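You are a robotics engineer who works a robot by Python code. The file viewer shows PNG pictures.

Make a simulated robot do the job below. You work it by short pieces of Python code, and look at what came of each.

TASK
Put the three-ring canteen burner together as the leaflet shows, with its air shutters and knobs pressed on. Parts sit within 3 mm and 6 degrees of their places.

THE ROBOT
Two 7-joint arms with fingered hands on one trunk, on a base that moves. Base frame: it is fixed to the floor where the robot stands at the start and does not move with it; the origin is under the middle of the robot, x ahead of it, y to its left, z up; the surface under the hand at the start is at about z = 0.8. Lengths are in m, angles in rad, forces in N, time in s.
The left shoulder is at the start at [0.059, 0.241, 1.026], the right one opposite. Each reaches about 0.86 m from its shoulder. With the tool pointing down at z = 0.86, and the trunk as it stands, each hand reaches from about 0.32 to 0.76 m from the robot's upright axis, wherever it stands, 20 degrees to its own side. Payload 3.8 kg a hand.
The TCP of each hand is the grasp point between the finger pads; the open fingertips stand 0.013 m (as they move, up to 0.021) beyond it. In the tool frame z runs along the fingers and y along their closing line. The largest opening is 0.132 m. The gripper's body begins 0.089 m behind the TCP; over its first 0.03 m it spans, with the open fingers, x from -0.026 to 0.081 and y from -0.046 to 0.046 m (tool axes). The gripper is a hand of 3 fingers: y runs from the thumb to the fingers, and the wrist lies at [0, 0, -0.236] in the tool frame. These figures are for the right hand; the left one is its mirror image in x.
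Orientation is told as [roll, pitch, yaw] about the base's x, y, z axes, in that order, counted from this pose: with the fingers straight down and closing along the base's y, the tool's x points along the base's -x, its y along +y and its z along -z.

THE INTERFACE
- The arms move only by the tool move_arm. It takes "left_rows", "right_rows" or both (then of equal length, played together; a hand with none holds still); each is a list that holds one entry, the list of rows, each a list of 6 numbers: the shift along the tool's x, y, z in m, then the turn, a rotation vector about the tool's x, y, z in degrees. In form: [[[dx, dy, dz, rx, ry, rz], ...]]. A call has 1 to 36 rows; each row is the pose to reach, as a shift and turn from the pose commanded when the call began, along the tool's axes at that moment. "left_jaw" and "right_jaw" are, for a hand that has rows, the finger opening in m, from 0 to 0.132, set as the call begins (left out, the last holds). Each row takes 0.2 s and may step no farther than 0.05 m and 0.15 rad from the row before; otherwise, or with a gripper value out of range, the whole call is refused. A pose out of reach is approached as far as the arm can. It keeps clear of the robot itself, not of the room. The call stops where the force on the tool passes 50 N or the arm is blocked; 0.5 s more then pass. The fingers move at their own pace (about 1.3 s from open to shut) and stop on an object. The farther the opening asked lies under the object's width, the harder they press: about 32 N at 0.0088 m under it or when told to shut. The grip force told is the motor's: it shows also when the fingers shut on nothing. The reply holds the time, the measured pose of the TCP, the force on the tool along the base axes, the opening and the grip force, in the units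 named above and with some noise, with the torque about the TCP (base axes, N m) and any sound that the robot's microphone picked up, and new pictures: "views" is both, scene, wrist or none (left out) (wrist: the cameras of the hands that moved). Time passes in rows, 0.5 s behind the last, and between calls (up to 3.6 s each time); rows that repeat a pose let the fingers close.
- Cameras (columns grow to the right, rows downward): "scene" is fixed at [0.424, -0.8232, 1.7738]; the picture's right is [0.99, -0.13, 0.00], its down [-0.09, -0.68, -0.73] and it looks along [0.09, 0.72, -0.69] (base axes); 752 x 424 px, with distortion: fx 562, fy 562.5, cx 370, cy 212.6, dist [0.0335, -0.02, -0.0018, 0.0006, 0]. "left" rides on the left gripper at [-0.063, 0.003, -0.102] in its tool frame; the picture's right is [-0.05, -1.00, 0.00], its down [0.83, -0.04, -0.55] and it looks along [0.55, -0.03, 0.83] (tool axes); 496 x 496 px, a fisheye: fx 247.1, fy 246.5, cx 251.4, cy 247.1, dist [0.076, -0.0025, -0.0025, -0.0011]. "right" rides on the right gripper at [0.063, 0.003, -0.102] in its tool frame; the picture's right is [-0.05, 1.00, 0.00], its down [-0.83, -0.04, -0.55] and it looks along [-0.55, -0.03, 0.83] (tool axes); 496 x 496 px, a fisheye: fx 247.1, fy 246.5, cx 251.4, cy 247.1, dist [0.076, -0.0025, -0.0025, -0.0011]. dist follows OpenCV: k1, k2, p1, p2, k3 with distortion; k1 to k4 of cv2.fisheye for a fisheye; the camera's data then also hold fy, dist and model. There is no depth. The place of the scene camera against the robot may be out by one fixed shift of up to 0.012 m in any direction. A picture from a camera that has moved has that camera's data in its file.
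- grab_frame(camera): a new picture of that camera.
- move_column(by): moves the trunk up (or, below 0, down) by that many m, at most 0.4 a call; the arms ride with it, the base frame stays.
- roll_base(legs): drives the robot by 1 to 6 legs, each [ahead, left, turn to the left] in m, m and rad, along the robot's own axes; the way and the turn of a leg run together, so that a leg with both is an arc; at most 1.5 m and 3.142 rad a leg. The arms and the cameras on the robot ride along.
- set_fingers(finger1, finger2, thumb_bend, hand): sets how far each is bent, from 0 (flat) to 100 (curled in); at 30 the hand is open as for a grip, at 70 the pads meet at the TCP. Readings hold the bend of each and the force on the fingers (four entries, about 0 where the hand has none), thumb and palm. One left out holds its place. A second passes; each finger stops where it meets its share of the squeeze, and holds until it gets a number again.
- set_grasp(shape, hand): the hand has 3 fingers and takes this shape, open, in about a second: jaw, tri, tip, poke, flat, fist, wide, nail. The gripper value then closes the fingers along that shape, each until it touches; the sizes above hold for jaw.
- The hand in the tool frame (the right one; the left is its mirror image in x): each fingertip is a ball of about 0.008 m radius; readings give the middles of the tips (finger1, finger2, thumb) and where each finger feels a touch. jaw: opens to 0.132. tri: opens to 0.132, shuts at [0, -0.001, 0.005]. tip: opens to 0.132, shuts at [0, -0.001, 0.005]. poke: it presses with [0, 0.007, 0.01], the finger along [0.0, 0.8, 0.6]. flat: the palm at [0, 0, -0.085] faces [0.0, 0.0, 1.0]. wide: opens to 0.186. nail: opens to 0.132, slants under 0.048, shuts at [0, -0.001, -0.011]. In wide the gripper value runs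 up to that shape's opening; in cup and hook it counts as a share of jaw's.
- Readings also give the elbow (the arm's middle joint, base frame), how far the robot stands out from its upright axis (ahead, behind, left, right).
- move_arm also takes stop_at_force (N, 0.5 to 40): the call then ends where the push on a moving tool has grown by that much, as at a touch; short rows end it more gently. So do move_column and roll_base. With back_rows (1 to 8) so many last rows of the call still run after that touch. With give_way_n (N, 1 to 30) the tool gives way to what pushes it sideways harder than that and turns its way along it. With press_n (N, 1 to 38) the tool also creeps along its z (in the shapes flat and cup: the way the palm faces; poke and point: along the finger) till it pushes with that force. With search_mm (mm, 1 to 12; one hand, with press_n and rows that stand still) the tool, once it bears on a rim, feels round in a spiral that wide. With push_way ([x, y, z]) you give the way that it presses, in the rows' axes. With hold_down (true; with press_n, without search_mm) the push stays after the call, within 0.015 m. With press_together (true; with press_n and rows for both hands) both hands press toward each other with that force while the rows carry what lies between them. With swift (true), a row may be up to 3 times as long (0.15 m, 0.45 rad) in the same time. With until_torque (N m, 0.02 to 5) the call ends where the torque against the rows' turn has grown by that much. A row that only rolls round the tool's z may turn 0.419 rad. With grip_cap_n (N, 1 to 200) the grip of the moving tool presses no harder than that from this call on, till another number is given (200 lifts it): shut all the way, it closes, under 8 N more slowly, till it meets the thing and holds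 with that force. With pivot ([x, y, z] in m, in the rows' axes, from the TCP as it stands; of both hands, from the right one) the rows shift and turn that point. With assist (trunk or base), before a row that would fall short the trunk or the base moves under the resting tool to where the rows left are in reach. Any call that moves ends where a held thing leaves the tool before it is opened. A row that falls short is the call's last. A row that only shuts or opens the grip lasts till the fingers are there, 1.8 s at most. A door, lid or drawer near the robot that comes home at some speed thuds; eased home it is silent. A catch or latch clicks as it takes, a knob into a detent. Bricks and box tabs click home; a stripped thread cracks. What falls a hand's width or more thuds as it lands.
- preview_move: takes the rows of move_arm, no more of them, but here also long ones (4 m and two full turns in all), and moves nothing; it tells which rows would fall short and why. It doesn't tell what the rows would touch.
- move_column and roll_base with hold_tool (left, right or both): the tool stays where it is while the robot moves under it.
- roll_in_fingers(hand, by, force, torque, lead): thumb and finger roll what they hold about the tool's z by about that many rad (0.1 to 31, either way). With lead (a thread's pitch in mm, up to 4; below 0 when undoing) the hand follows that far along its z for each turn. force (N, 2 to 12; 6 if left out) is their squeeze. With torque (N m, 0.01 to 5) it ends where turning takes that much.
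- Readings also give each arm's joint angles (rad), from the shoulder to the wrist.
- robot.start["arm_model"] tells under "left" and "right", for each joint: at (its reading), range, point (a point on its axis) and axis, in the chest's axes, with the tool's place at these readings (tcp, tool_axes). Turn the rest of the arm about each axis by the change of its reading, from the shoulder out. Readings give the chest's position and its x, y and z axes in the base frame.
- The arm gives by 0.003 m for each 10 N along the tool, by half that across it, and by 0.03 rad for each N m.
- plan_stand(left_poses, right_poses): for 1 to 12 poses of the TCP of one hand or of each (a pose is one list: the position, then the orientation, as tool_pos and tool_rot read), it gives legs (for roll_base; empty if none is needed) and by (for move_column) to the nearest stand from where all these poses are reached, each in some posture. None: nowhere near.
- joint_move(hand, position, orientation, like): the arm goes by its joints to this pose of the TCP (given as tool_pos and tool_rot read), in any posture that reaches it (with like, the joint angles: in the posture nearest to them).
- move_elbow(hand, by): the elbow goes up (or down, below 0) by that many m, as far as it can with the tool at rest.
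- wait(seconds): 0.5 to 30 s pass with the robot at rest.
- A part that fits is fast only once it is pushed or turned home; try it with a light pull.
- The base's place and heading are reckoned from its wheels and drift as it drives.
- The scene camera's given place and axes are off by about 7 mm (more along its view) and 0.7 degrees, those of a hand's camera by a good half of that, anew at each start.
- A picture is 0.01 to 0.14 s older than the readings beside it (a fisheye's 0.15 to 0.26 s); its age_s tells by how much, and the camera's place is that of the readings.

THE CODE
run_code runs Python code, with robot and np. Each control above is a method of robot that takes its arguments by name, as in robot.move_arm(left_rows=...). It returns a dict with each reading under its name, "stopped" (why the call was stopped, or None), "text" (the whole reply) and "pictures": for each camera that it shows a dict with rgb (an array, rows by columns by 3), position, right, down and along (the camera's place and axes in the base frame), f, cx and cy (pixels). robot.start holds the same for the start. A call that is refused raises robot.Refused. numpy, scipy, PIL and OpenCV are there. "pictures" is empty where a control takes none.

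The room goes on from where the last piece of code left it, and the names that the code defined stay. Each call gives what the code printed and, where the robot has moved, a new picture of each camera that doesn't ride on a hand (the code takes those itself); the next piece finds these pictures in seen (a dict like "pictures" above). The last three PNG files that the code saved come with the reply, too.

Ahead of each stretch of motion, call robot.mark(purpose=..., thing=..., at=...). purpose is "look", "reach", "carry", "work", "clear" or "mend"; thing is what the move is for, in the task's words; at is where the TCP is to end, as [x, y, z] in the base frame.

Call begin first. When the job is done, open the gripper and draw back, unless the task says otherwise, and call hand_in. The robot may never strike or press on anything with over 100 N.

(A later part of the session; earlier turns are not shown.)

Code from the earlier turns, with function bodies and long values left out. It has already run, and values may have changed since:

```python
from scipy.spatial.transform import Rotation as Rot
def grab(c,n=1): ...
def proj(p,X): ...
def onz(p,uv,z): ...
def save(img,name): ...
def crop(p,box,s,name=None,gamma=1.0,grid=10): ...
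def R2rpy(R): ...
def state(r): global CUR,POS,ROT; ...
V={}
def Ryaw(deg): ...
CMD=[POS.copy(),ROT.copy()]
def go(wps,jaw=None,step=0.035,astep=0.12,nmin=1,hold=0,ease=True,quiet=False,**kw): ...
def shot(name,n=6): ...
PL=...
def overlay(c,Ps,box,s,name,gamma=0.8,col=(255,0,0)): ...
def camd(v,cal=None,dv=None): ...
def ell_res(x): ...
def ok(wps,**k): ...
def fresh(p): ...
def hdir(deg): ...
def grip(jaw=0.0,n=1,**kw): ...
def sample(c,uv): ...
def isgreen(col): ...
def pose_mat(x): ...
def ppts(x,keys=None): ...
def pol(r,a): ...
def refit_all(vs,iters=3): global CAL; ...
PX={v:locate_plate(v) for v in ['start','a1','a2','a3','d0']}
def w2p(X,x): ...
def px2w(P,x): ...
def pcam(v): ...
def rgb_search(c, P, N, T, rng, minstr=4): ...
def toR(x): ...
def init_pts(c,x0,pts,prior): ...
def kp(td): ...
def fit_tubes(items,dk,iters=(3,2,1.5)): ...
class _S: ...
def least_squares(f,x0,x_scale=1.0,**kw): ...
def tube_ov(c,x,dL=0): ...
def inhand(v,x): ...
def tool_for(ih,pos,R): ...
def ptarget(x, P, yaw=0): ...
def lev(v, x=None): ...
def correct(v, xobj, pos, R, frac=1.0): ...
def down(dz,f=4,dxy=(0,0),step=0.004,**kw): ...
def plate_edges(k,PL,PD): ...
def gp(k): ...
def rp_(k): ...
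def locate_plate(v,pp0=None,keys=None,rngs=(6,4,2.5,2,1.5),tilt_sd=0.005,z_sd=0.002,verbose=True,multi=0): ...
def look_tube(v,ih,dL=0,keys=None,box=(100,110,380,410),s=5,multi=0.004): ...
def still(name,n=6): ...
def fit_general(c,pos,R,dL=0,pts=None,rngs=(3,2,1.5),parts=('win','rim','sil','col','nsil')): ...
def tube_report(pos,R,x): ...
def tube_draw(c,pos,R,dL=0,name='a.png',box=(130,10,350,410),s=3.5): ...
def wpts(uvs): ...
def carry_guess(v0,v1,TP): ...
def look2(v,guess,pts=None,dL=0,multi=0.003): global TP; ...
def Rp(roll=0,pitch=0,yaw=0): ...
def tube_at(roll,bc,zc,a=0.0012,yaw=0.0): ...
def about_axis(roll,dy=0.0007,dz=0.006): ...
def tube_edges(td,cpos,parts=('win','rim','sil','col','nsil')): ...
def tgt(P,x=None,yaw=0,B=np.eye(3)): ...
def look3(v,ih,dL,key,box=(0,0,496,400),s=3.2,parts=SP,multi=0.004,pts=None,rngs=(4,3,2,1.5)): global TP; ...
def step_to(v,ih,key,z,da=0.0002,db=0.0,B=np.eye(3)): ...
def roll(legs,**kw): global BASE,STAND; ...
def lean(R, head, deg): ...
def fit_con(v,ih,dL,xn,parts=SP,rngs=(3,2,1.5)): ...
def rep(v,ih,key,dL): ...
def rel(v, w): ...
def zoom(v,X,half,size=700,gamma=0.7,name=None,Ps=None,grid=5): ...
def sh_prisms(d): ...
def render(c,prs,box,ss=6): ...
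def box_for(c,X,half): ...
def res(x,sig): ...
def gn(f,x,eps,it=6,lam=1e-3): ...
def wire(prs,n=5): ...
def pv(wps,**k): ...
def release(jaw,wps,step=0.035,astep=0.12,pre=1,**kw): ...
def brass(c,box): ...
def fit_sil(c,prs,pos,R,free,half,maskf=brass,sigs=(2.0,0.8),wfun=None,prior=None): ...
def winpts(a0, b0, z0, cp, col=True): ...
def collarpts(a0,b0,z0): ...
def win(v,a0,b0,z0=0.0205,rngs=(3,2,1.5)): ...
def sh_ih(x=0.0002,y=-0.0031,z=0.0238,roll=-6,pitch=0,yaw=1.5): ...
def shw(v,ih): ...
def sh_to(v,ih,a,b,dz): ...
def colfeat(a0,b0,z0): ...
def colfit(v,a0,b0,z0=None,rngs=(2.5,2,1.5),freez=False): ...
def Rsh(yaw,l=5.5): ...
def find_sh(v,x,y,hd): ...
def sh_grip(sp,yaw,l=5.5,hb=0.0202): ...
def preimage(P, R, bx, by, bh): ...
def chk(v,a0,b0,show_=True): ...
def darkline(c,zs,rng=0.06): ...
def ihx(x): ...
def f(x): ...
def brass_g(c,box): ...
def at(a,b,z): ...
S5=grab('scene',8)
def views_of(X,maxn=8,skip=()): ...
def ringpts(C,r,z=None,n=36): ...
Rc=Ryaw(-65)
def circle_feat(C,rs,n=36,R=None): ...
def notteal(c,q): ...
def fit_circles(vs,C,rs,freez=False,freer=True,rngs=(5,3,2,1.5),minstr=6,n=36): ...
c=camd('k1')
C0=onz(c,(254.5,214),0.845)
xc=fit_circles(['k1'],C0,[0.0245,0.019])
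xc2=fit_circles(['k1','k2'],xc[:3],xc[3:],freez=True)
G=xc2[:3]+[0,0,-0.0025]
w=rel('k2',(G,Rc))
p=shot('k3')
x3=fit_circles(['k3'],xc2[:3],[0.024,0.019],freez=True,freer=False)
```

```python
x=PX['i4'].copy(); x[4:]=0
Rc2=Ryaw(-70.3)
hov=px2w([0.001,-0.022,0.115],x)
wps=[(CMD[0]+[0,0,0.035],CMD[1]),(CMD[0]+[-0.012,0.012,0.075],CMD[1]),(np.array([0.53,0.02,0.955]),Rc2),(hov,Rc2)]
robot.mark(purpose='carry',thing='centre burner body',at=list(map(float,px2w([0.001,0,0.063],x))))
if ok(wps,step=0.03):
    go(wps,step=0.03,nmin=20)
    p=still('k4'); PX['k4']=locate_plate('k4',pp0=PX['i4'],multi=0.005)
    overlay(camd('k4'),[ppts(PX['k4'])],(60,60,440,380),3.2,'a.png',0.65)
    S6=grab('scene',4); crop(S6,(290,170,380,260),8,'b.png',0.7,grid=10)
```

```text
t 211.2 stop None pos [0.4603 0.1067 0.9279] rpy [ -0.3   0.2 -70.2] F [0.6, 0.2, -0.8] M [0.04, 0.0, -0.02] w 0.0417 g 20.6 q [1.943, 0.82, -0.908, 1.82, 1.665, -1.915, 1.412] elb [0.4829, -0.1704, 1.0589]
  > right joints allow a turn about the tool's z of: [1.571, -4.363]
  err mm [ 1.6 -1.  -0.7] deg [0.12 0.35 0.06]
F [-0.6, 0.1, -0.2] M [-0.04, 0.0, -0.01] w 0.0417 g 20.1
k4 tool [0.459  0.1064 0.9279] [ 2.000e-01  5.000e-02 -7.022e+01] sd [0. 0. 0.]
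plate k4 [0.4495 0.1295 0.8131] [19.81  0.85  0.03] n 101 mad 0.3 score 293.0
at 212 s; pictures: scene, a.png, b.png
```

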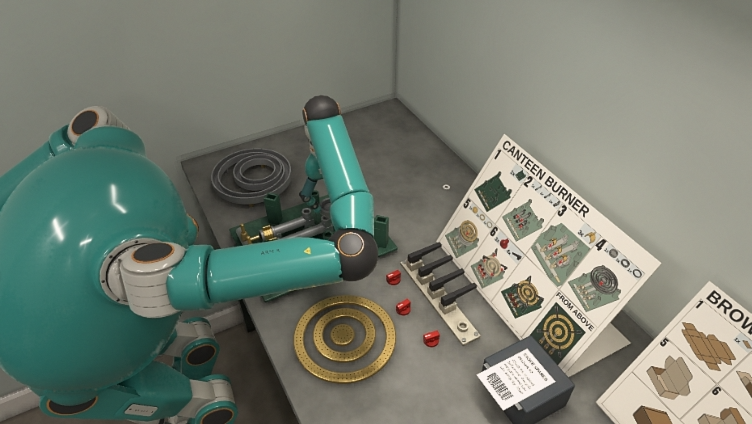

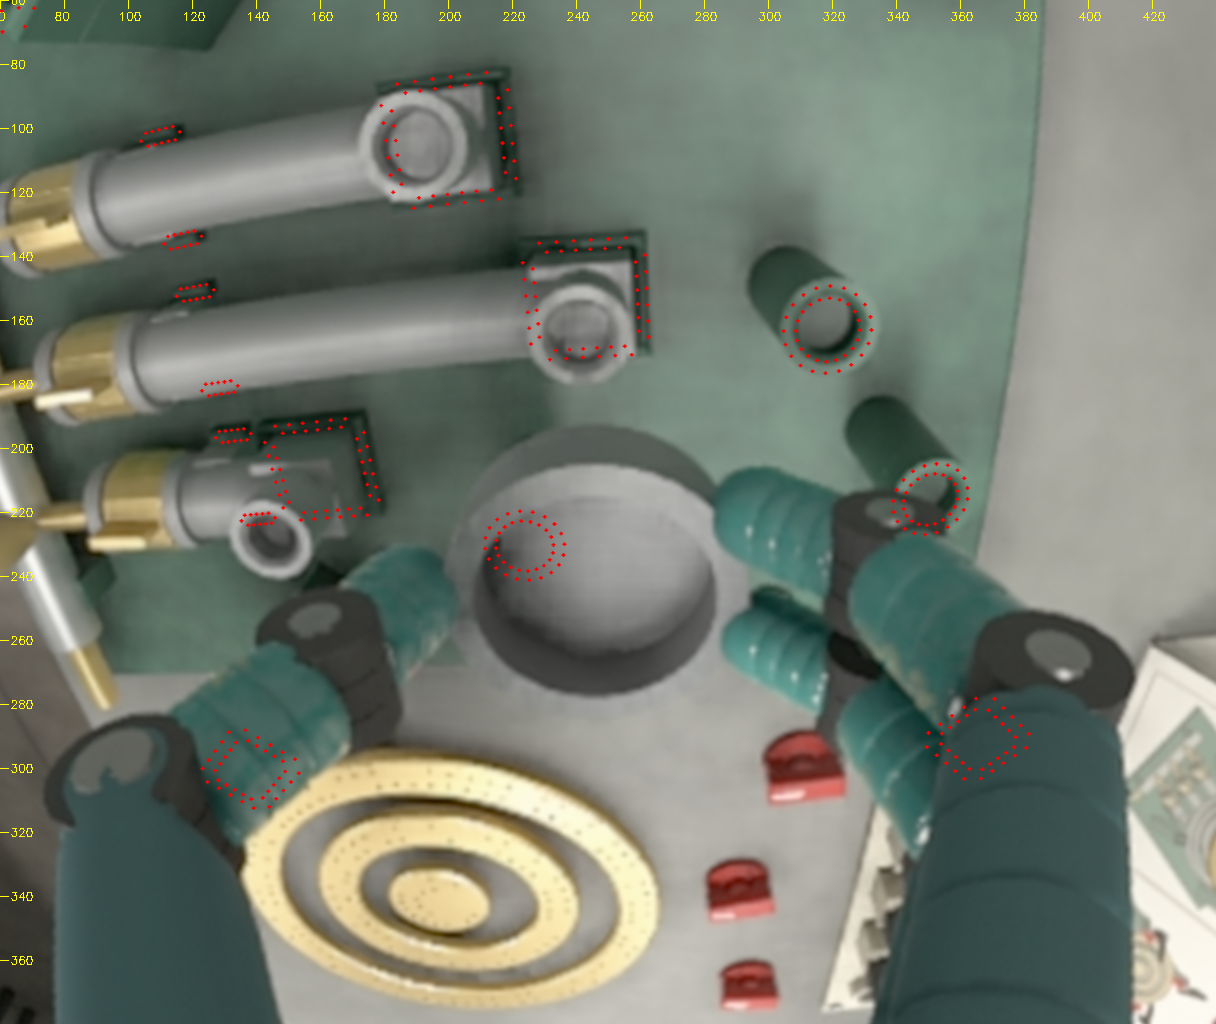

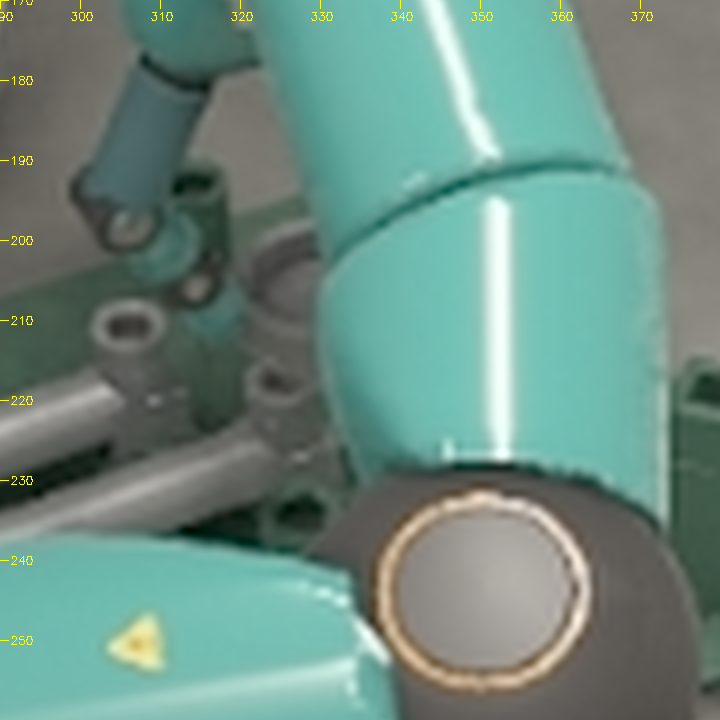

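```python
c=camd('k4'); p=V['k4']; ZN=0.864
NK={}
for k,uv in (('sM',(241.5,164)),('sL',(189.5,106)),('sR',(144.5,228.5))):
    xk=fit_circles(['k4'],onz(c,uv,ZN),[0.011,0.0075],rngs=(2,1.5,1.5)); NK[k]=xk
for k,uv in (('rM',(318.5,162.5)),):
    xk=fit_circles(['k4'],onz(c,uv,ZN),[0.0105,0.0073],rngs=(2,1.5,1.5)); NK[k]=xk
print({k:(w2p(v[:3],PX['i4'])[:2]-PL[k]).round(4) for k,v in NK.items()})
def fit_ring6(v,pos,R,rs,rngs=(3,2,1.5),extra=None,minstr=4,n=48,prior=(0,0,0,0,0)):
    c=camd(v); d=np.zeros(5)
    ap=lambda d:(pos+d[:3],Rot.from_rotvec([d[3],d[4],0]).as_matrix()@R)
    def feat(d):
        p_,R_=ap(d); F=[circle_feat(p_+R_@[0,0,dz],[r],n,R_) for r,dz in rs]; return [np.vstack(t) for t in zip(*F)]
    for rng in rngs:
        P,N,T=feat(d); q,nn,st,k=rgb_search(c,P,N,T,rng,minstr); k&=notteal(c,q+nn*2)&notteal(c,q-nn*2)
        if extra: k&=extra(P,N,c)
        s=least_squares(lambda d: np.r_[np.sum((proj(c,feat(d)[0][k])-q[k])*nn[k],1),d*prior],d,loss='soft_l1',f_scale=0.3,x_scale=0.001); d=s.x
    p_,R_=ap(d); print('ring',p_.round(4),'tilt',np.degrees(R_[:2,2]).round(2),'n',k.sum(),'mad',np.median(abs(s.fun)).round(2)); return p_,R_,feat(d)[0][k]
cp,cR,Pf=fit_ring6('k4',p['tp']+p['tR']@[0.0002,0.0007,-0.0025],np.eye(3),[(0.024,0),(0.019,0)],prior=(0,0,0,30,30))
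print((p['tR'].T@(cp-p['tp'])*1000).round(1))
overlay(c,[Pf,np.vstack([circle_feat(v[:3],v[3:])[0] for v in NK.values()])],(120,80,350,300),5,'a.png',0.7);
```

```text
circles [0.449 0.13  0.864] [11.1  8.4] n 71 mad 0.1
circles [0.4055 0.1601 0.864 ] [11.1  8.4] n 72 mad 0.1
circles [0.3859 0.0598 0.864 ] [11.1  8.1] n 72 mad 0.1
circles [0.4996 0.1479 0.864 ] [10.8  7.8] n 57 mad 0.46
{'sM': array([-0.0008,  0.0021]), 'sL': array([-0.0004,  0.0011]), 'sR': array([-0.0007,  0.0012]), 'rM': array([-0.0012,  0.0016])}
ring [0.4598 0.1071 0.9303] tilt [ 0.83 -0.8 ] n 69 mad 0.12
[ 0.4  1.  -2.4]
at 212 s; pictures: a.png
```

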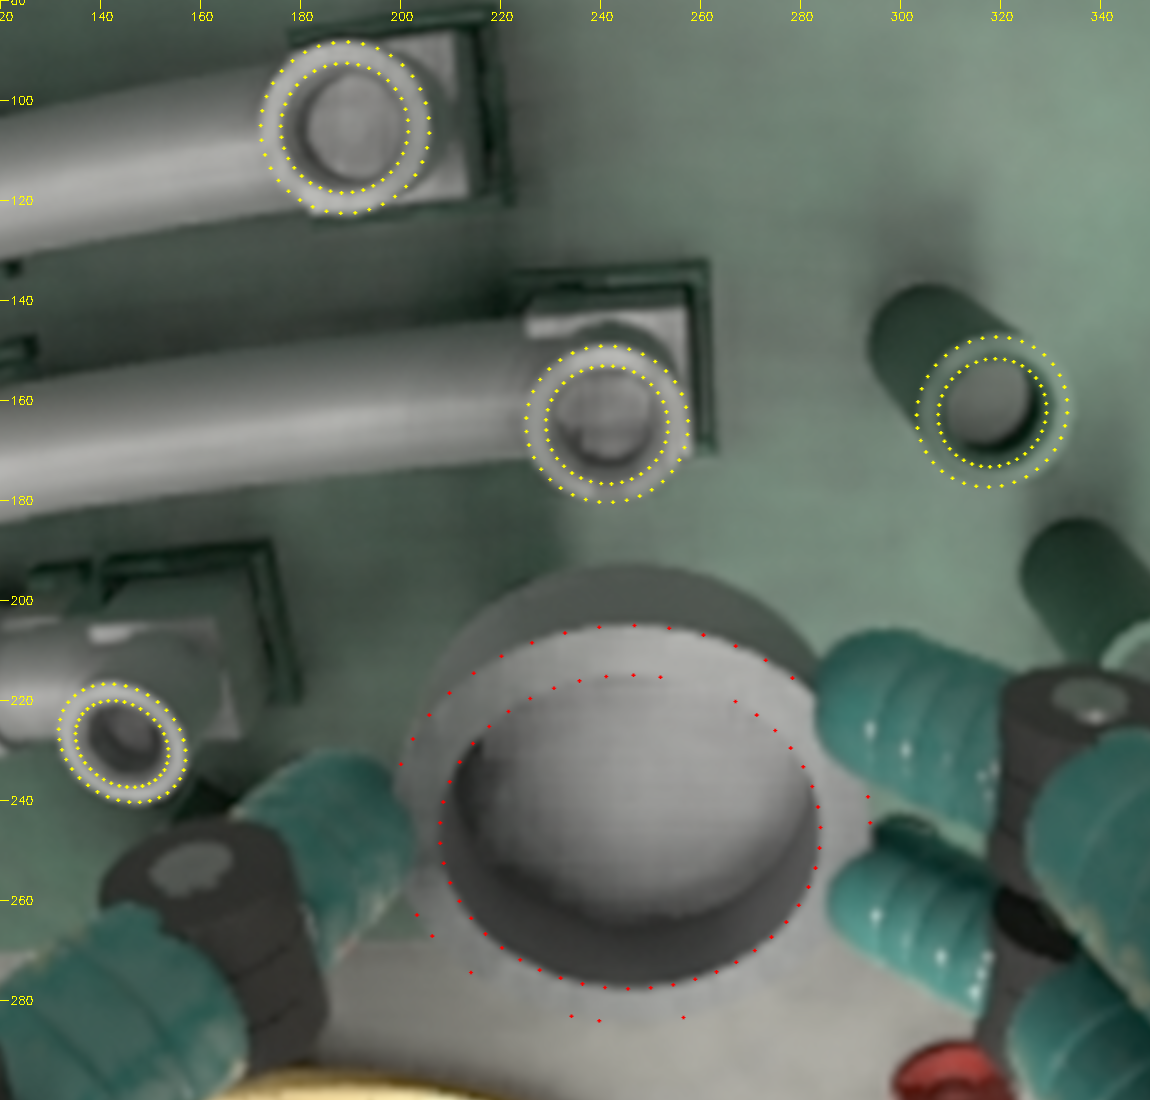

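```python
def half_level(R,f=0.5):
    rv=np.cross(R[:,2],[0,0,1]); return Rot.from_rotvec(rv*f).as_matrix()
IHc=(p['tR'].T@(cp-p['tp']),p['tR'].T@cR)
Rt=half_level(cR,0.7)@p['tR']
def cup_at(z): return rel('k4',(np.r_[NK['sM'][:2],z]-Rt@IHc[0],Rt))
w1,w2=cup_at(0.912),cup_at(0.874)
go([w1],step=0.012)
p=still('k5')
for k in ('sL','rM'):
    xk=fit_circles(['k5'],NK[k][:3],NK[k][3:],freer=False,rngs=(3,2,1.5)); print(k,((xk[:3]-NK[k][:3])*1000).round(1))
print('cup off',((p['tp']+p['tR']@IHc[0])[:2]-NK['sM'][:2])*1000)
```

```text
t 212.9 stop None pos [0.4481 0.1315 0.9066] rpy [  0.3  -0.6 -70.1] F [-0.4, -1.2, -0.2] M [-0.01, 0.0, 0.0] w 0.0417 g 20.0 q [2.009, 0.785, -1.045, 1.812, 1.665, -1.817, 1.45] elb [0.4815, -0.1559, 1.0752]
  > right joints allow a turn about the tool's z of: [1.571, -4.363]
  err mm [ 0.2  0.9 -3.7] deg [0.12 0.12 0.17]
F [0.0, 0.2, -1.6] M [0.01, 0.0, 0.01] w 0.0417 g 19.7
k5 tool [0.4481 0.1309 0.9072] [  0.41  -0.35 -70.29] sd [0. 0. 0.]
circles [0.4063 0.1598 0.864 ] [11.1  8.4] n 38 mad 0.5
sL [ 0.8 -0.3 -0. ]
circles [0.4995 0.1483 0.864 ] [10.8  7.8] n 32 mad 0.41
rM [-0.1  0.4  0. ]
cup off [-0.1436595  1.6143519]
at 213 s; pictures: scene
```

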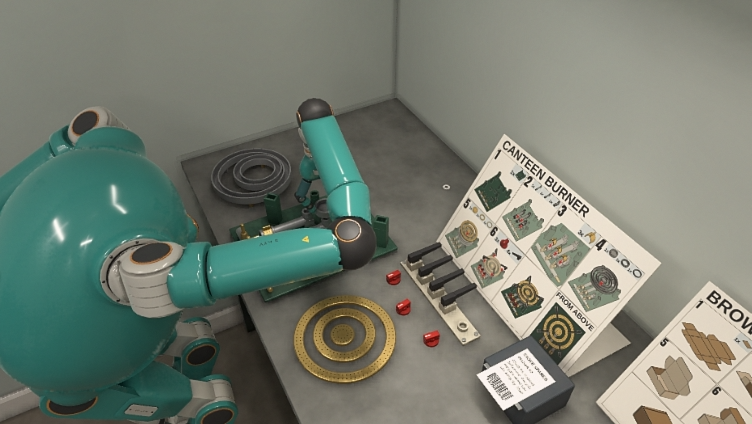

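```python
w1=(CMD[0]+[0.0004,-0.0014,-0.006],CMD[1]); w2=(w1[0]+[0,0,-0.031],CMD[1])
r=go([w1,w2],step=0.005,ease=False,stop_at_force=5)
p=shot('k6'); cp6,cR6,Pf=fit_ring6('k6',p['tp']+p['tR']@IHc[0],p['tR']@IHc[1],[(0.024,0),(0.019,0)],prior=(0,0,0,30,30))
print('off',((cp6-NK['sM'][:3])*1000).round(1)); overlay(camd('k6'),[Pf],(120,80,380,320),4,'a.png',0.7);
```

```text
t 214.6 stop stopped in row 3 (right hand): the force on the tool changed by as much as was asked; the commanded pose now lies on the row's line, as far along as the tool got pos [0.4492 0.1298 0.9017] rpy [  0.4  -0.5 -70.2] F [-0.4, 0.0, -1.3] M [0.0, -0.01, 0.0] w 0.0418 g 19.9 q [2.005, 0.799, -1.082, 1.822, 1.663, -1.775, 1.445] elb [0.4831, -0.1573, 1.0769]
  > right joints allow a turn about the tool's z of: [1.571, -4.363]
  > stopped in row 3 (right hand): the force on the tool changed by as much as was asked; the commanded pose now lies on the row's line, as far along as the tool got
k6 tool [0.4474 0.1293 0.9012] [  0.33  -0.41 -70.25] sd [0. 0. 0.]
ring [0.448  0.1301 0.9039] tilt [ 0.76 -0.98] n 82 mad 0.1
off [-1.   0.1 39.9]
at 215 s; pictures: scene, a.png
```

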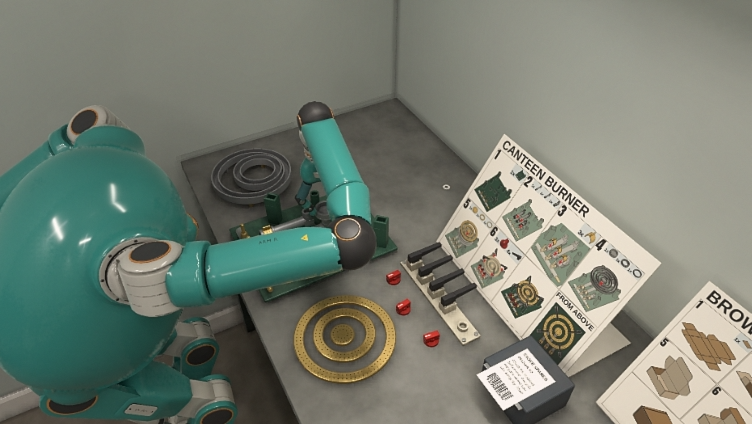

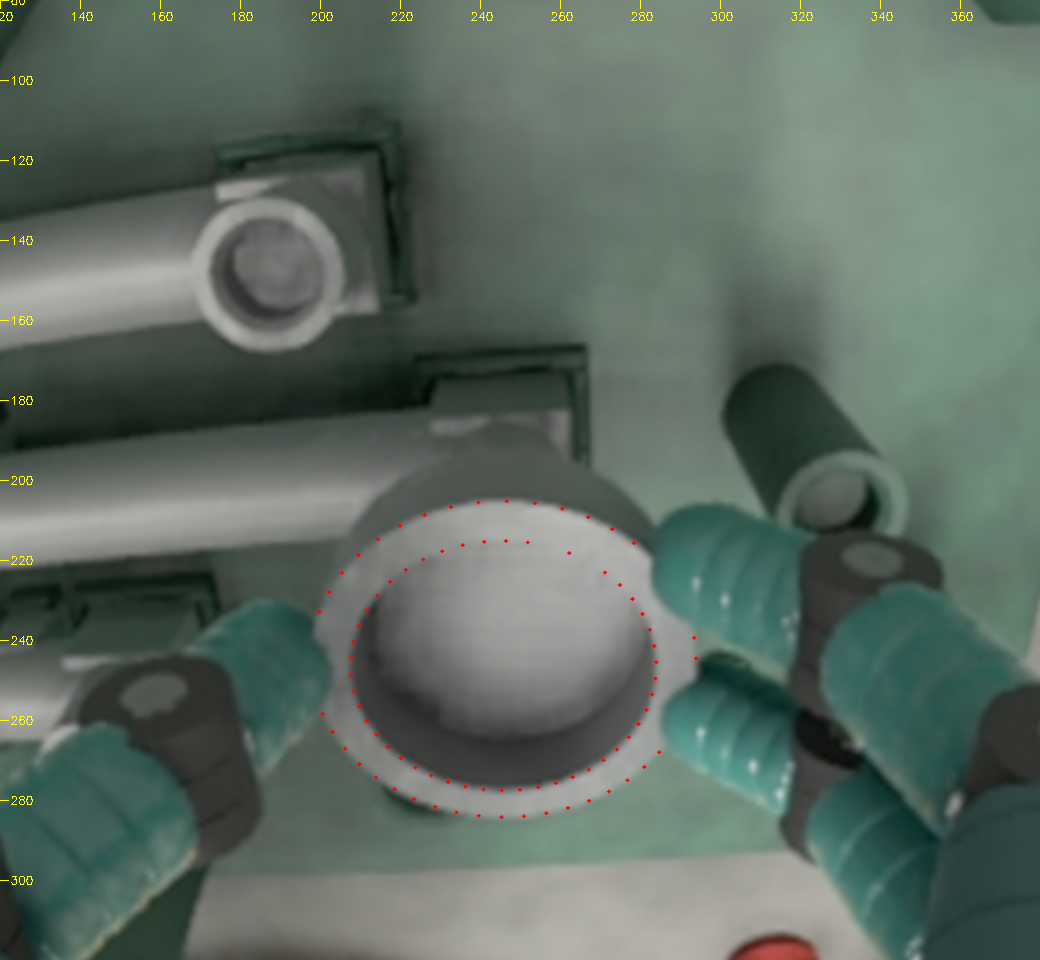

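```python
c=camd('k6')
for k in ('sL','rM'):
    xk=fit_circles(['k6'],NK[k][:3],NK[k][3:],freer=False,rngs=(3,2,1.5)); print(k,((xk[:3]-NK[k][:3])*1000).round(1))
xk=fit_circles(['k4','k5','k6'],NK['sL'][:3],NK['sL'][3:],freez=True,rngs=(3,2,1.5))
S6=grab('scene',6); a=crop(S6,(440,300,490,350),12,None,0.8,grid=5); b=crop(S5,(440,300,490,350),12,None,0.8,grid=5); save(np.hstack([a,b]),'a.png')
Ps=[ringpts([0.7028,-0.1743,z],r) for z,r in ((0.8495,0.024),(0.8355,0.024),(0.82,0.011),(0.807,0.011))]
save(np.hstack([zoom(v,[0.7028,-0.1743,0.83],0.045,480,grid=0) for v in ('i7','i10','e5')]),'b.png')
```

```text
circles [0.4064 0.1596 0.864 ] [11.1  8.4] n 44 mad 0.47
sL [ 0.9 -0.5  0. ]
circles [0.4988 0.1497 0.864 ] [10.8  7.8] n 44 mad 0.35
rM [-0.8  1.8  0. ]
circles [0.4062 0.1603 0.8667] [10.8  8.3] n 146 mad 0.36
at 215 s; pictures: a.png, b.png
```

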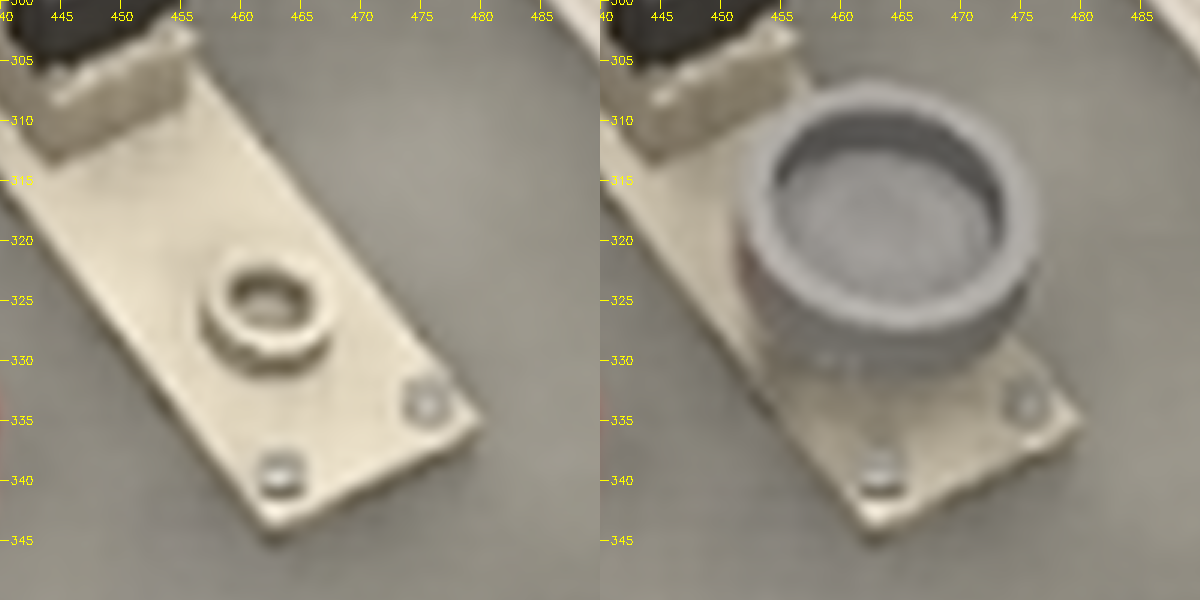

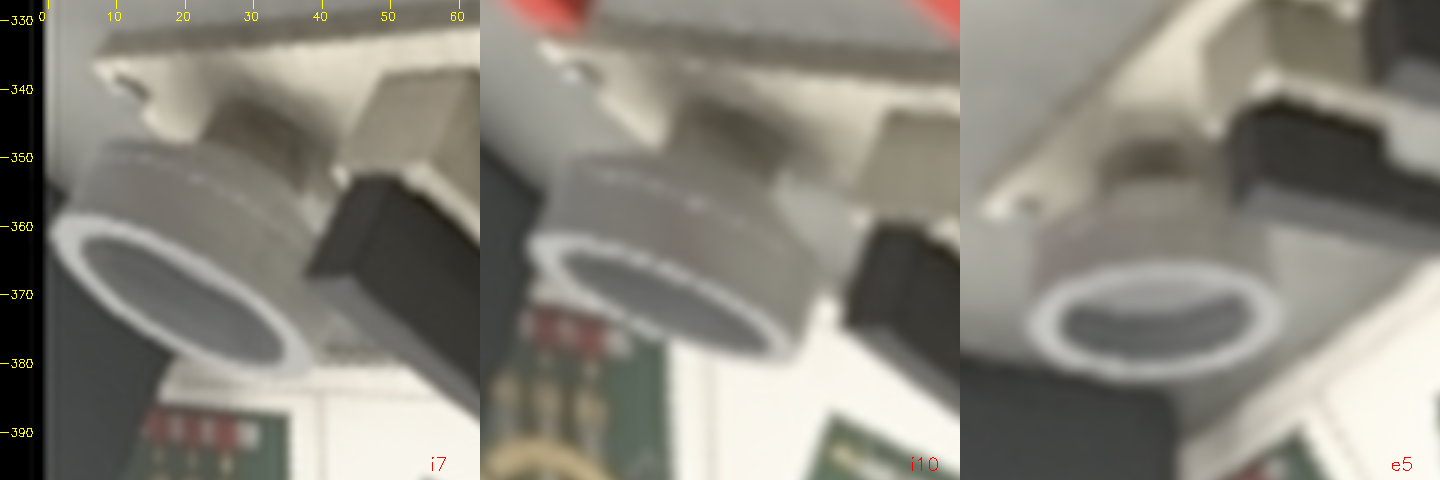

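```python
w1=(CMD[0]+[0.0013,-0.0002,0.0],CMD[1]); w2=(w1[0]+[0,0,-0.027],CMD[1])
r=go([w1,w2],step=0.004,ease=False,stop_at_force=6)
p=shot('k7'); cp6,cR6,Pf=fit_ring6('k7',p['tp']+p['tR']@IHc[0],p['tR']@IHc[1],[(0.024,0),(0.019,0)],prior=(0,0,0,30,30))
print('off',((cp6-NK['sM'][:3])*1000).round(1)); overlay(camd('k7'),[Pf],(120,80,380,320),4,'a.png',0.7)
S6=grab('scene',4); crop(S6,(290,180,360,250),10,'b.png',0.7,grid=10);
```

```text
t 216.5 stop stopped in row 7 (right hand): the force on the tool changed by as much as was asked; the commanded pose now lies on the row's line, as far along as the tool got pos [0.4503 0.13   0.8934] rpy [  0.4  -0.5 -70.2] F [-1.0, 0.3, 1.2] M [0.05, 0.04, -0.01] w 0.0418 g 20.2 q [2.061, 0.827, -1.155, 1.827, 1.696, -1.716, 1.44] elb [0.4809, -0.1617, 1.0818]
  > right joints allow a turn about the tool's z of: [1.571, -4.363]
  > stopped in row 7 (right hand): the force on the tool changed by as much as was asked; the commanded pose now lies on the row's line, as far along as the tool got
k7 tool [0.4482 0.1298 0.8925] [  0.45  -0.39 -70.24] sd [0. 0. 0.]
ring [0.4487 0.1305 0.8952] tilt [ 0.93 -1.95] n 84 mad 0.1
off [-0.3  0.5 31.2]
at 216 s; pictures: scene, a.png, b.png
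```

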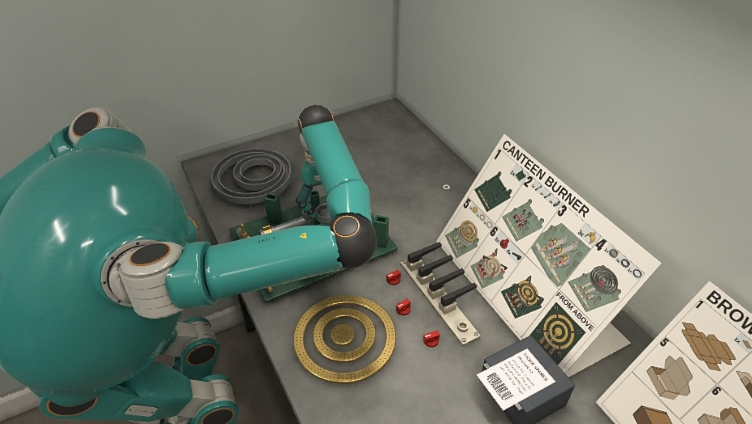

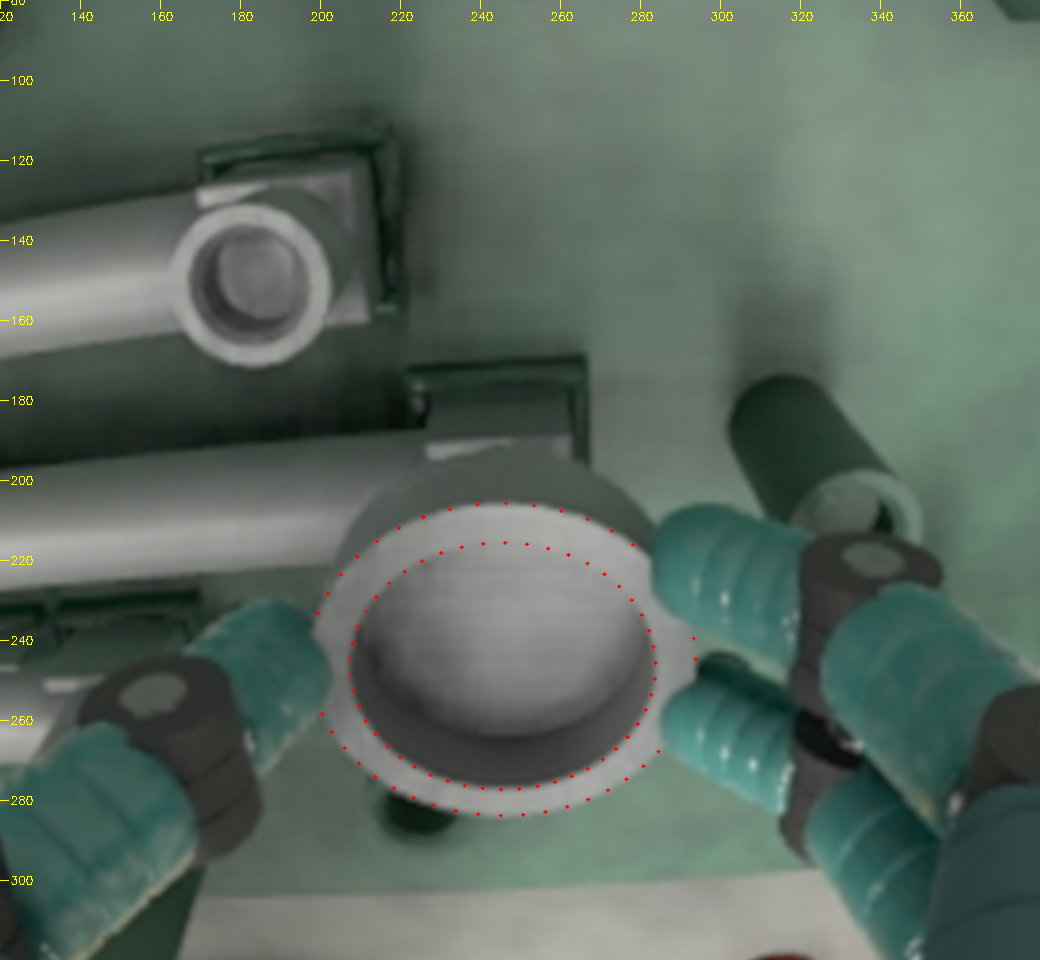

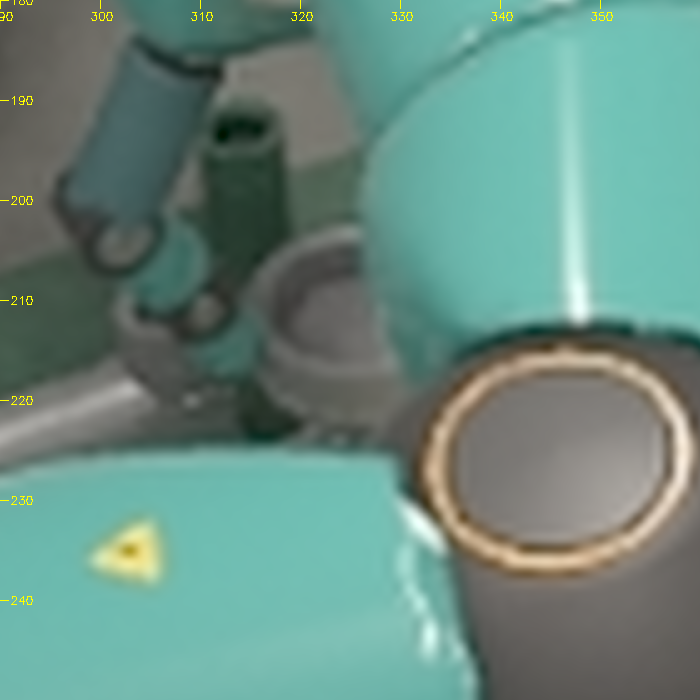

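```python
X=[0.27,0.37,0.83]; vs=views_of(X,40); print([(v,round(d,2)) for d,v in vs])
ims=[zoom(v,X,0.135,500,grid=0,gamma=0.8) for v in ['f0','a1','a2','a3','e0','g5']]
save(np.vstack([np.hstack(ims[:3]),np.hstack(ims[3:])]),'a.png')
crop(S6,(200,140,302,212),13,'b.png',0.7,grid=10);
```

```text
[('g6', np.float64(0.31)), ('g5', np.float64(0.33)), ('g4', np.float64(0.33)), ('c0', np.float64(0.33)), ('b1', np.float64(0.33)), ('b2', np.float64(0.33)), ('a4', np.float64(0.33)), ('g8', np.float64(0.34)), ('h5', np.float64(0.35)), ('a1', np.float64(0.47)), ('start', np.float64(0.57))]
at 216 s; pictures: a.png, b.png
```

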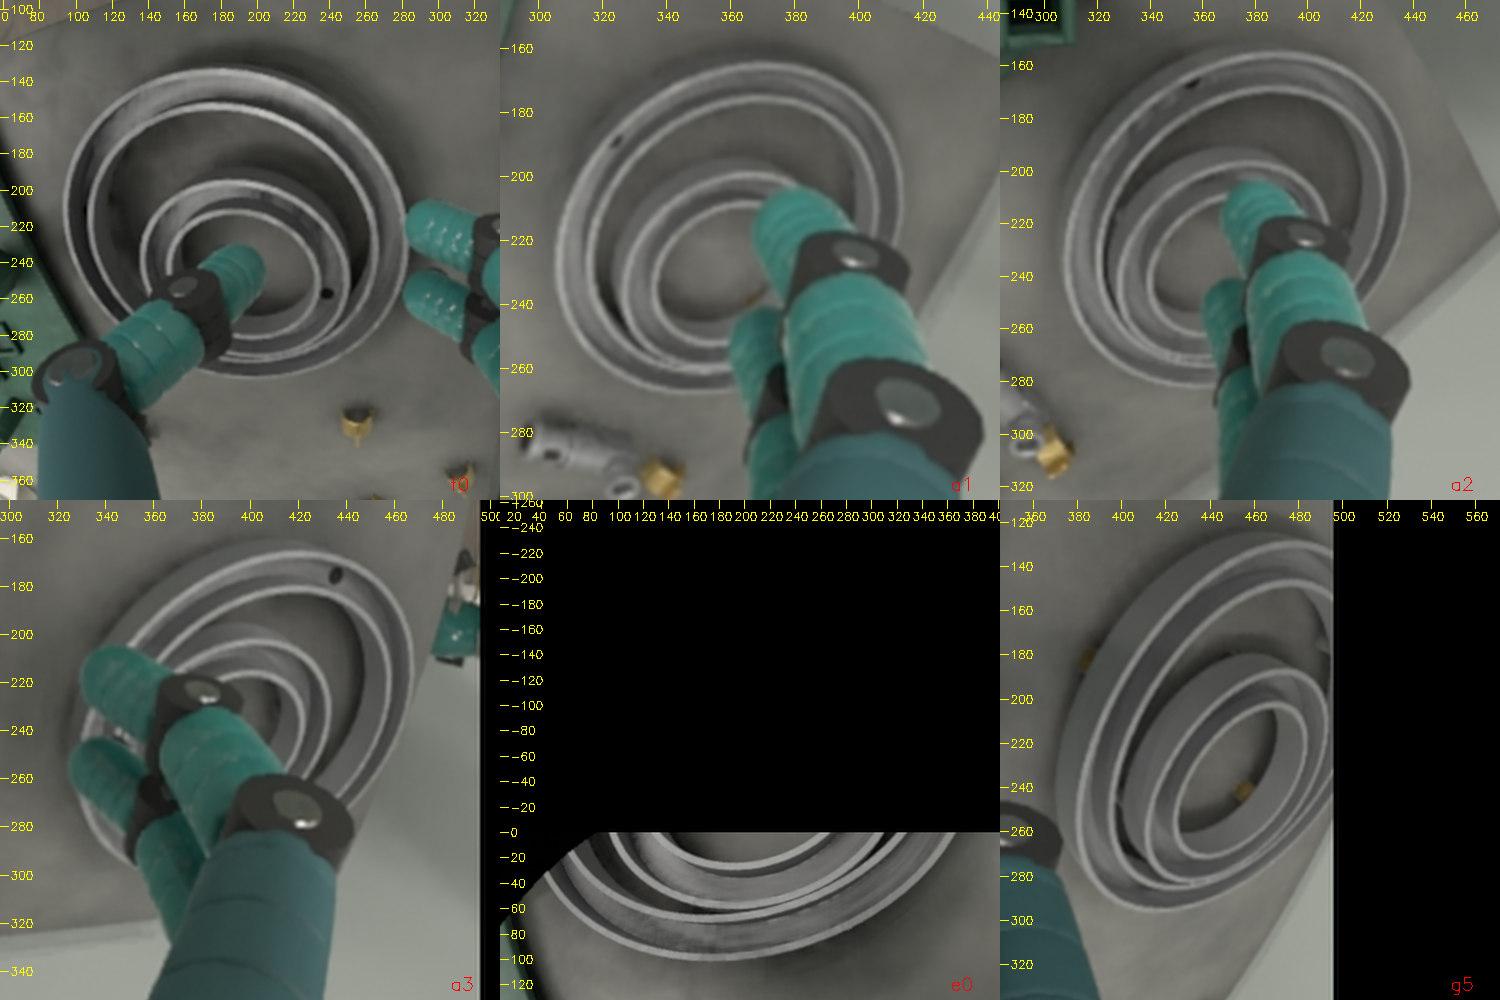

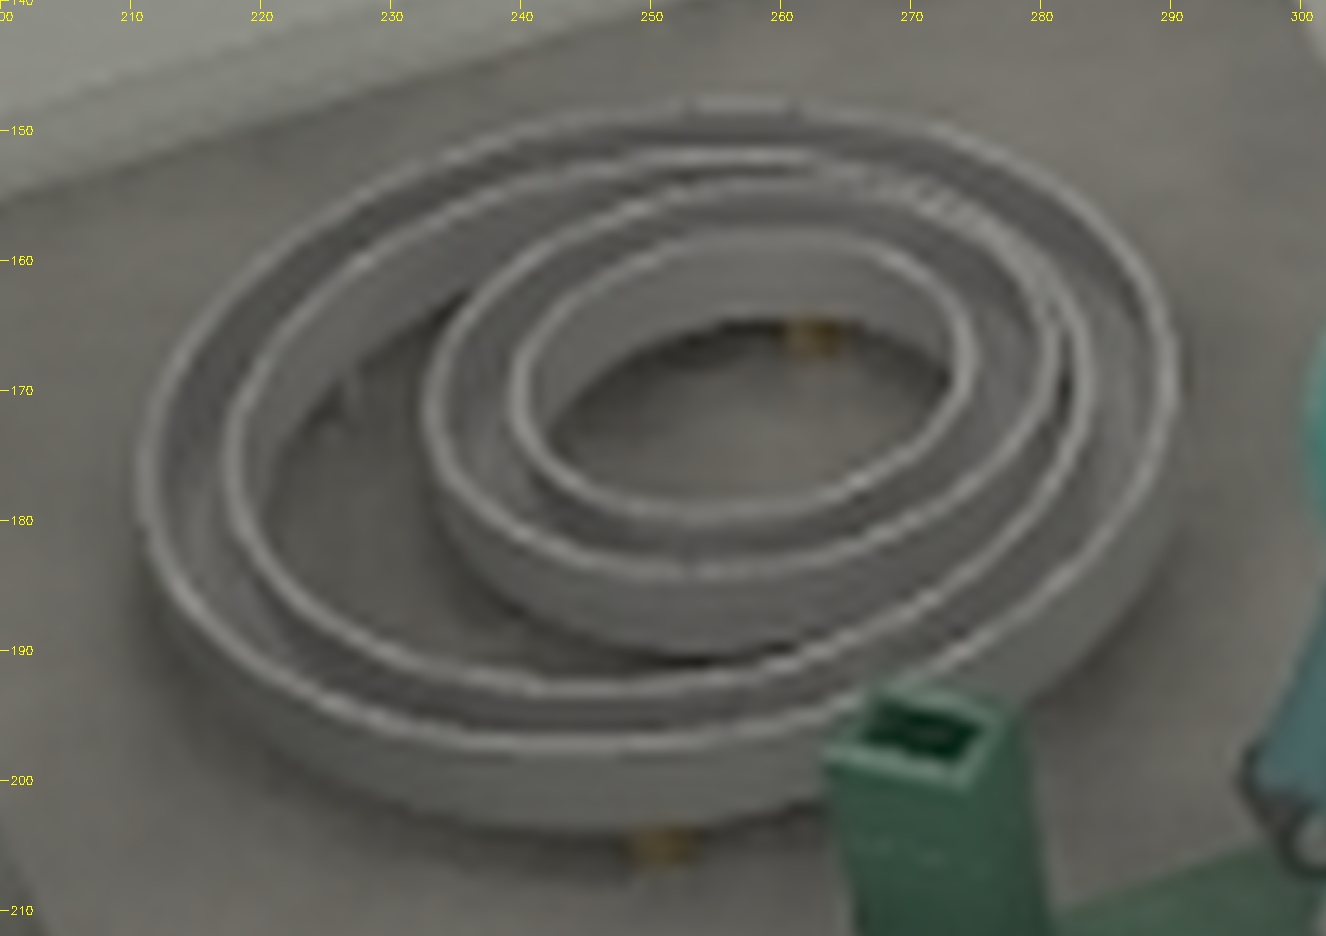

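```python
c=camd('f0')
def circ3(c,uvs,z):
    P=onz(c,uvs,z)[:,:2]; A=np.c_[2*P,np.ones(len(P))]; s=np.linalg.lstsq(A,(P**2).sum(1),rcond=None)[0]; return s[:2].round(4),np.sqrt(s[2]+s[:2]@s[:2]).round(4)
print(circ3(c,[(180,133),(94,210),(282,225),(200,302)],0.84),circ3(c,[(180,152.5),(107,210),(265,225),(200,293)],0.84))
print(circ3(c,[(187,195.5),(136.5,238),(249,252),(200,291)],0.84),circ3(c,[(190,212),(151,240),(234,250),(200,282)],0.84))
for v,uv in [('a1',(323.5,189)),('a2',(355.5,166)),('a3',(435,175)),('f4',(76,59)),('f0',(238,257))]: print(v,onz(camd(v),uv,0.828).round(4))
for v,uv in [('g5',(384.5,183)),('g5',(455,242))]: print(v,onz(camd(v),uv,0.806).round(4))
print(onz(S6,(250.7,205),0.806),onz(S6,(262.5,165.5),0.806))
print(circ3(S6,[(256,148),(211,177),(290,169),(244,197)],0.84),circ3(S6,[(259,154),(233,171),(281,167),(254,184)],0.84))
```

```text
(array([0.2668, 0.3577]), np.float64(0.1003)) (array([0.2676, 0.3571]), np.float64(0.0841))
(array([0.2849, 0.3674]), np.float64(0.0612)) (array([0.2861, 0.3678]), np.float64(0.0453))
a1 [0.2673 0.2605 0.828 ]
a2 [0.2709 0.2621 0.828 ]
a3 [0.2777 0.2669 0.828 ]
f4 [0.2715 0.2671 0.828 ]
f0 [0.294  0.4189 0.828 ]
g5 [0.2668 0.2631 0.806 ]
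g5 [0.2981 0.4218 0.806 ]
[0.2571061  0.25814362 0.806     ] [0.28521215 0.41579483 0.806     ]
(array([0.2601, 0.3516]), np.float64(0.1013)) (array([0.2762, 0.3612]), np.float64(0.0625))
at 216 s; pictures: none, as the robot has not moved
```

```python
MC=np.array([0.286,0.369,0.835]); gh=209
def ring_grip(C,rm,gh,l,d):
    # fingers inside, thumb outside; pinch middle d under the rim
    R=Rsh(gh+90-360 if gh+90>180 else gh+90,l)
    return np.asarray(C)+rm*hdir(gh)-[0,0,d]-R@[0,-0.0003,0.0047],R
G,Rg=ring_grip(MC,0.053,gh,12,0.009); print(G,np.degrees(R2rpy(Rg)),Rg[:,1])
fresh(V['k7'])
wps=[(CMD[0]+[0,0,0.035],CMD[1]),(np.array([0.39,0.20,0.955]),Ryaw(-66)),(G+[0.02,-0.025,0.085],Rg),(G+[0,0,0.045],Rg)]
if ok(wps) and ok(wps+[(G,Rg)]):
    robot.mark(purpose='reach',thing='middle ring burner body',at=list(map(float,G)))
    release(0.058,wps)
    p=still('l1'); crop(p,(0,0,496,496),2.4,'a.png',0.7,grid=20)
```

```text
[0.23904714 0.34297361 0.83065967] [ 12.   0. -61.] [0.85550717 0.47421537 0.20791169]
t 220.3 stop None pos [0.24   0.3419 0.8747] rpy [ 12.1  -0.2 -61.1] F [-0.2, 0.6, -0.3] M [-0.01, 0.0, -0.06] w 0.0571 g 0.1 q [2.398, 0.056, -1.323, 1.491, 1.58, -1.552, 1.758] elb [0.3633, 0.0707, 1.1172]
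  > right joints allow a turn about the tool's z of: [1.222, -4.712]
F [-0.2, -0.6, -0.6] M [-0.01, 0.02, 0.03] w 0.0571 g 0.1
l1 tool [0.2395 0.3427 0.8749] [ 12.04  -0.17 -60.96] sd [0. 0. 0.]
at 221 s; pictures: scene, a.png
```

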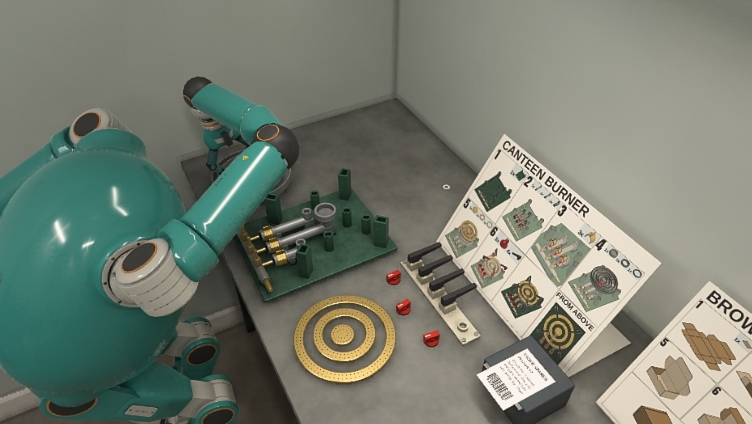

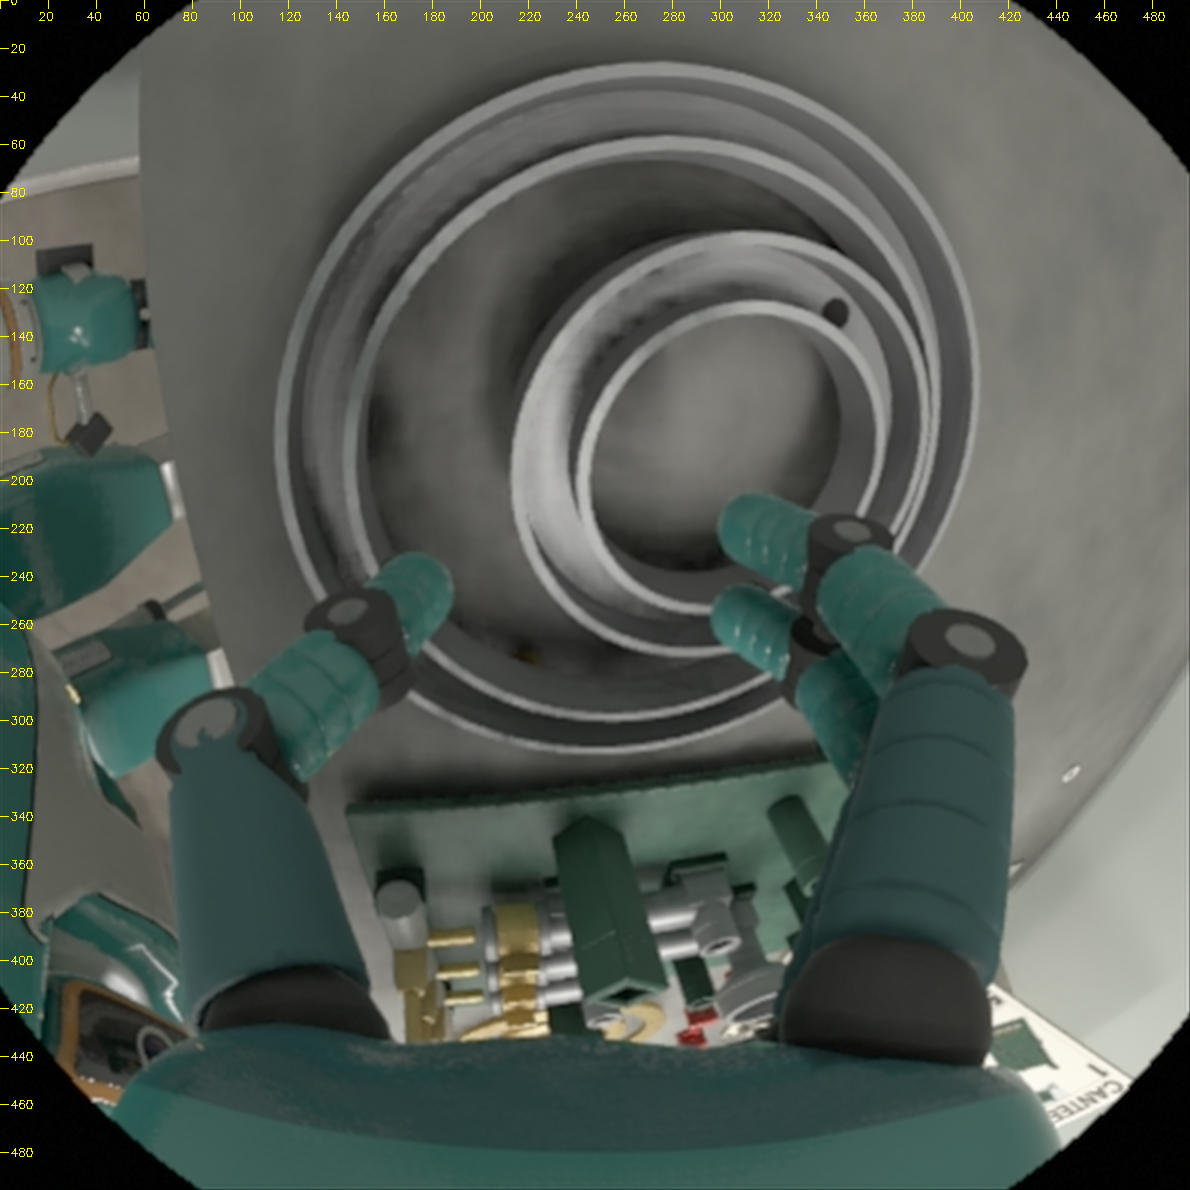

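```python
c=camd('l1')
def circ_init(c,uvs,z):
    C,r=circ3(c,uvs,z); return np.r_[C,z],r
print(circ_init(c,[(272,28.5),(117,180),(405.5,150),(250,312)],0.835),circ_init(c,[(278,59.5),(145.5,180),(389.5,165),(255,298.5)],0.835))
print(circ_init(c,[(310,98.5),(215.5,195),(385,175),(285,271.5)],0.835),circ_init(c,[(313,127.5),(242.5,197),(366.5,178),(292,253.5)],0.835))
Cm=circ_init(c,[(310,98.5),(215.5,195),(385,175),(285,271.5)],0.835); Co=circ_init(c,[(272,28.5),(117,180),(405.5,150),(250,312)],0.835)
ri=circ_init(c,[(313,127.5),(242.5,197),(366.5,178),(292,253.5)],0.835)[1]; ro=circ_init(c,[(278,59.5),(145.5,180),(389.5,165),(255,298.5)],0.835)[1]
xm=fit_circles(['l1'],Cm[0],[Cm[1]+0.0015,Cm[1]-0.0015,ri+0.0015,ri-0.0015],rngs=(1.5,1.5,1.2),n=60)
xo=fit_circles(['l1'],Co[0],[Co[1]+0.0015,Co[1]-0.0015,ro+0.0015,ro-0.0015],rngs=(1.5,1.5,1.2),n=90)
print(xm[3:].mean(),xo[3:].mean(),c['position'])
overlay(c,[circle_feat(xm[:3],xm[3:],60)[0],circle_feat(xo[:3],xo[3:],90)[0]],(105,15,415,325),4,'a.png',0.7);
```

```text
(array([0.2665, 0.363 , 0.835 ]), np.float64(0.1032)) (array([0.2669, 0.3626, 0.835 ]), np.float64(0.0865))
(array([0.2834, 0.3729, 0.835 ]), np.float64(0.0632)) (array([0.2834, 0.3728, 0.835 ]), np.float64(0.0461))
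circles [0.2838 0.3727 0.835 ] [65.  61.7 47.7 44.4] n 188 mad 0.1
circles [0.2671 0.3626 0.835 ] [105.5 102.2  88.3  84.9] n 297 mad 0.19
0.05471240777929604 0.09522263941721185 [0.19309069 0.3958727  0.97841401]
at 221 s; pictures: a.png
```

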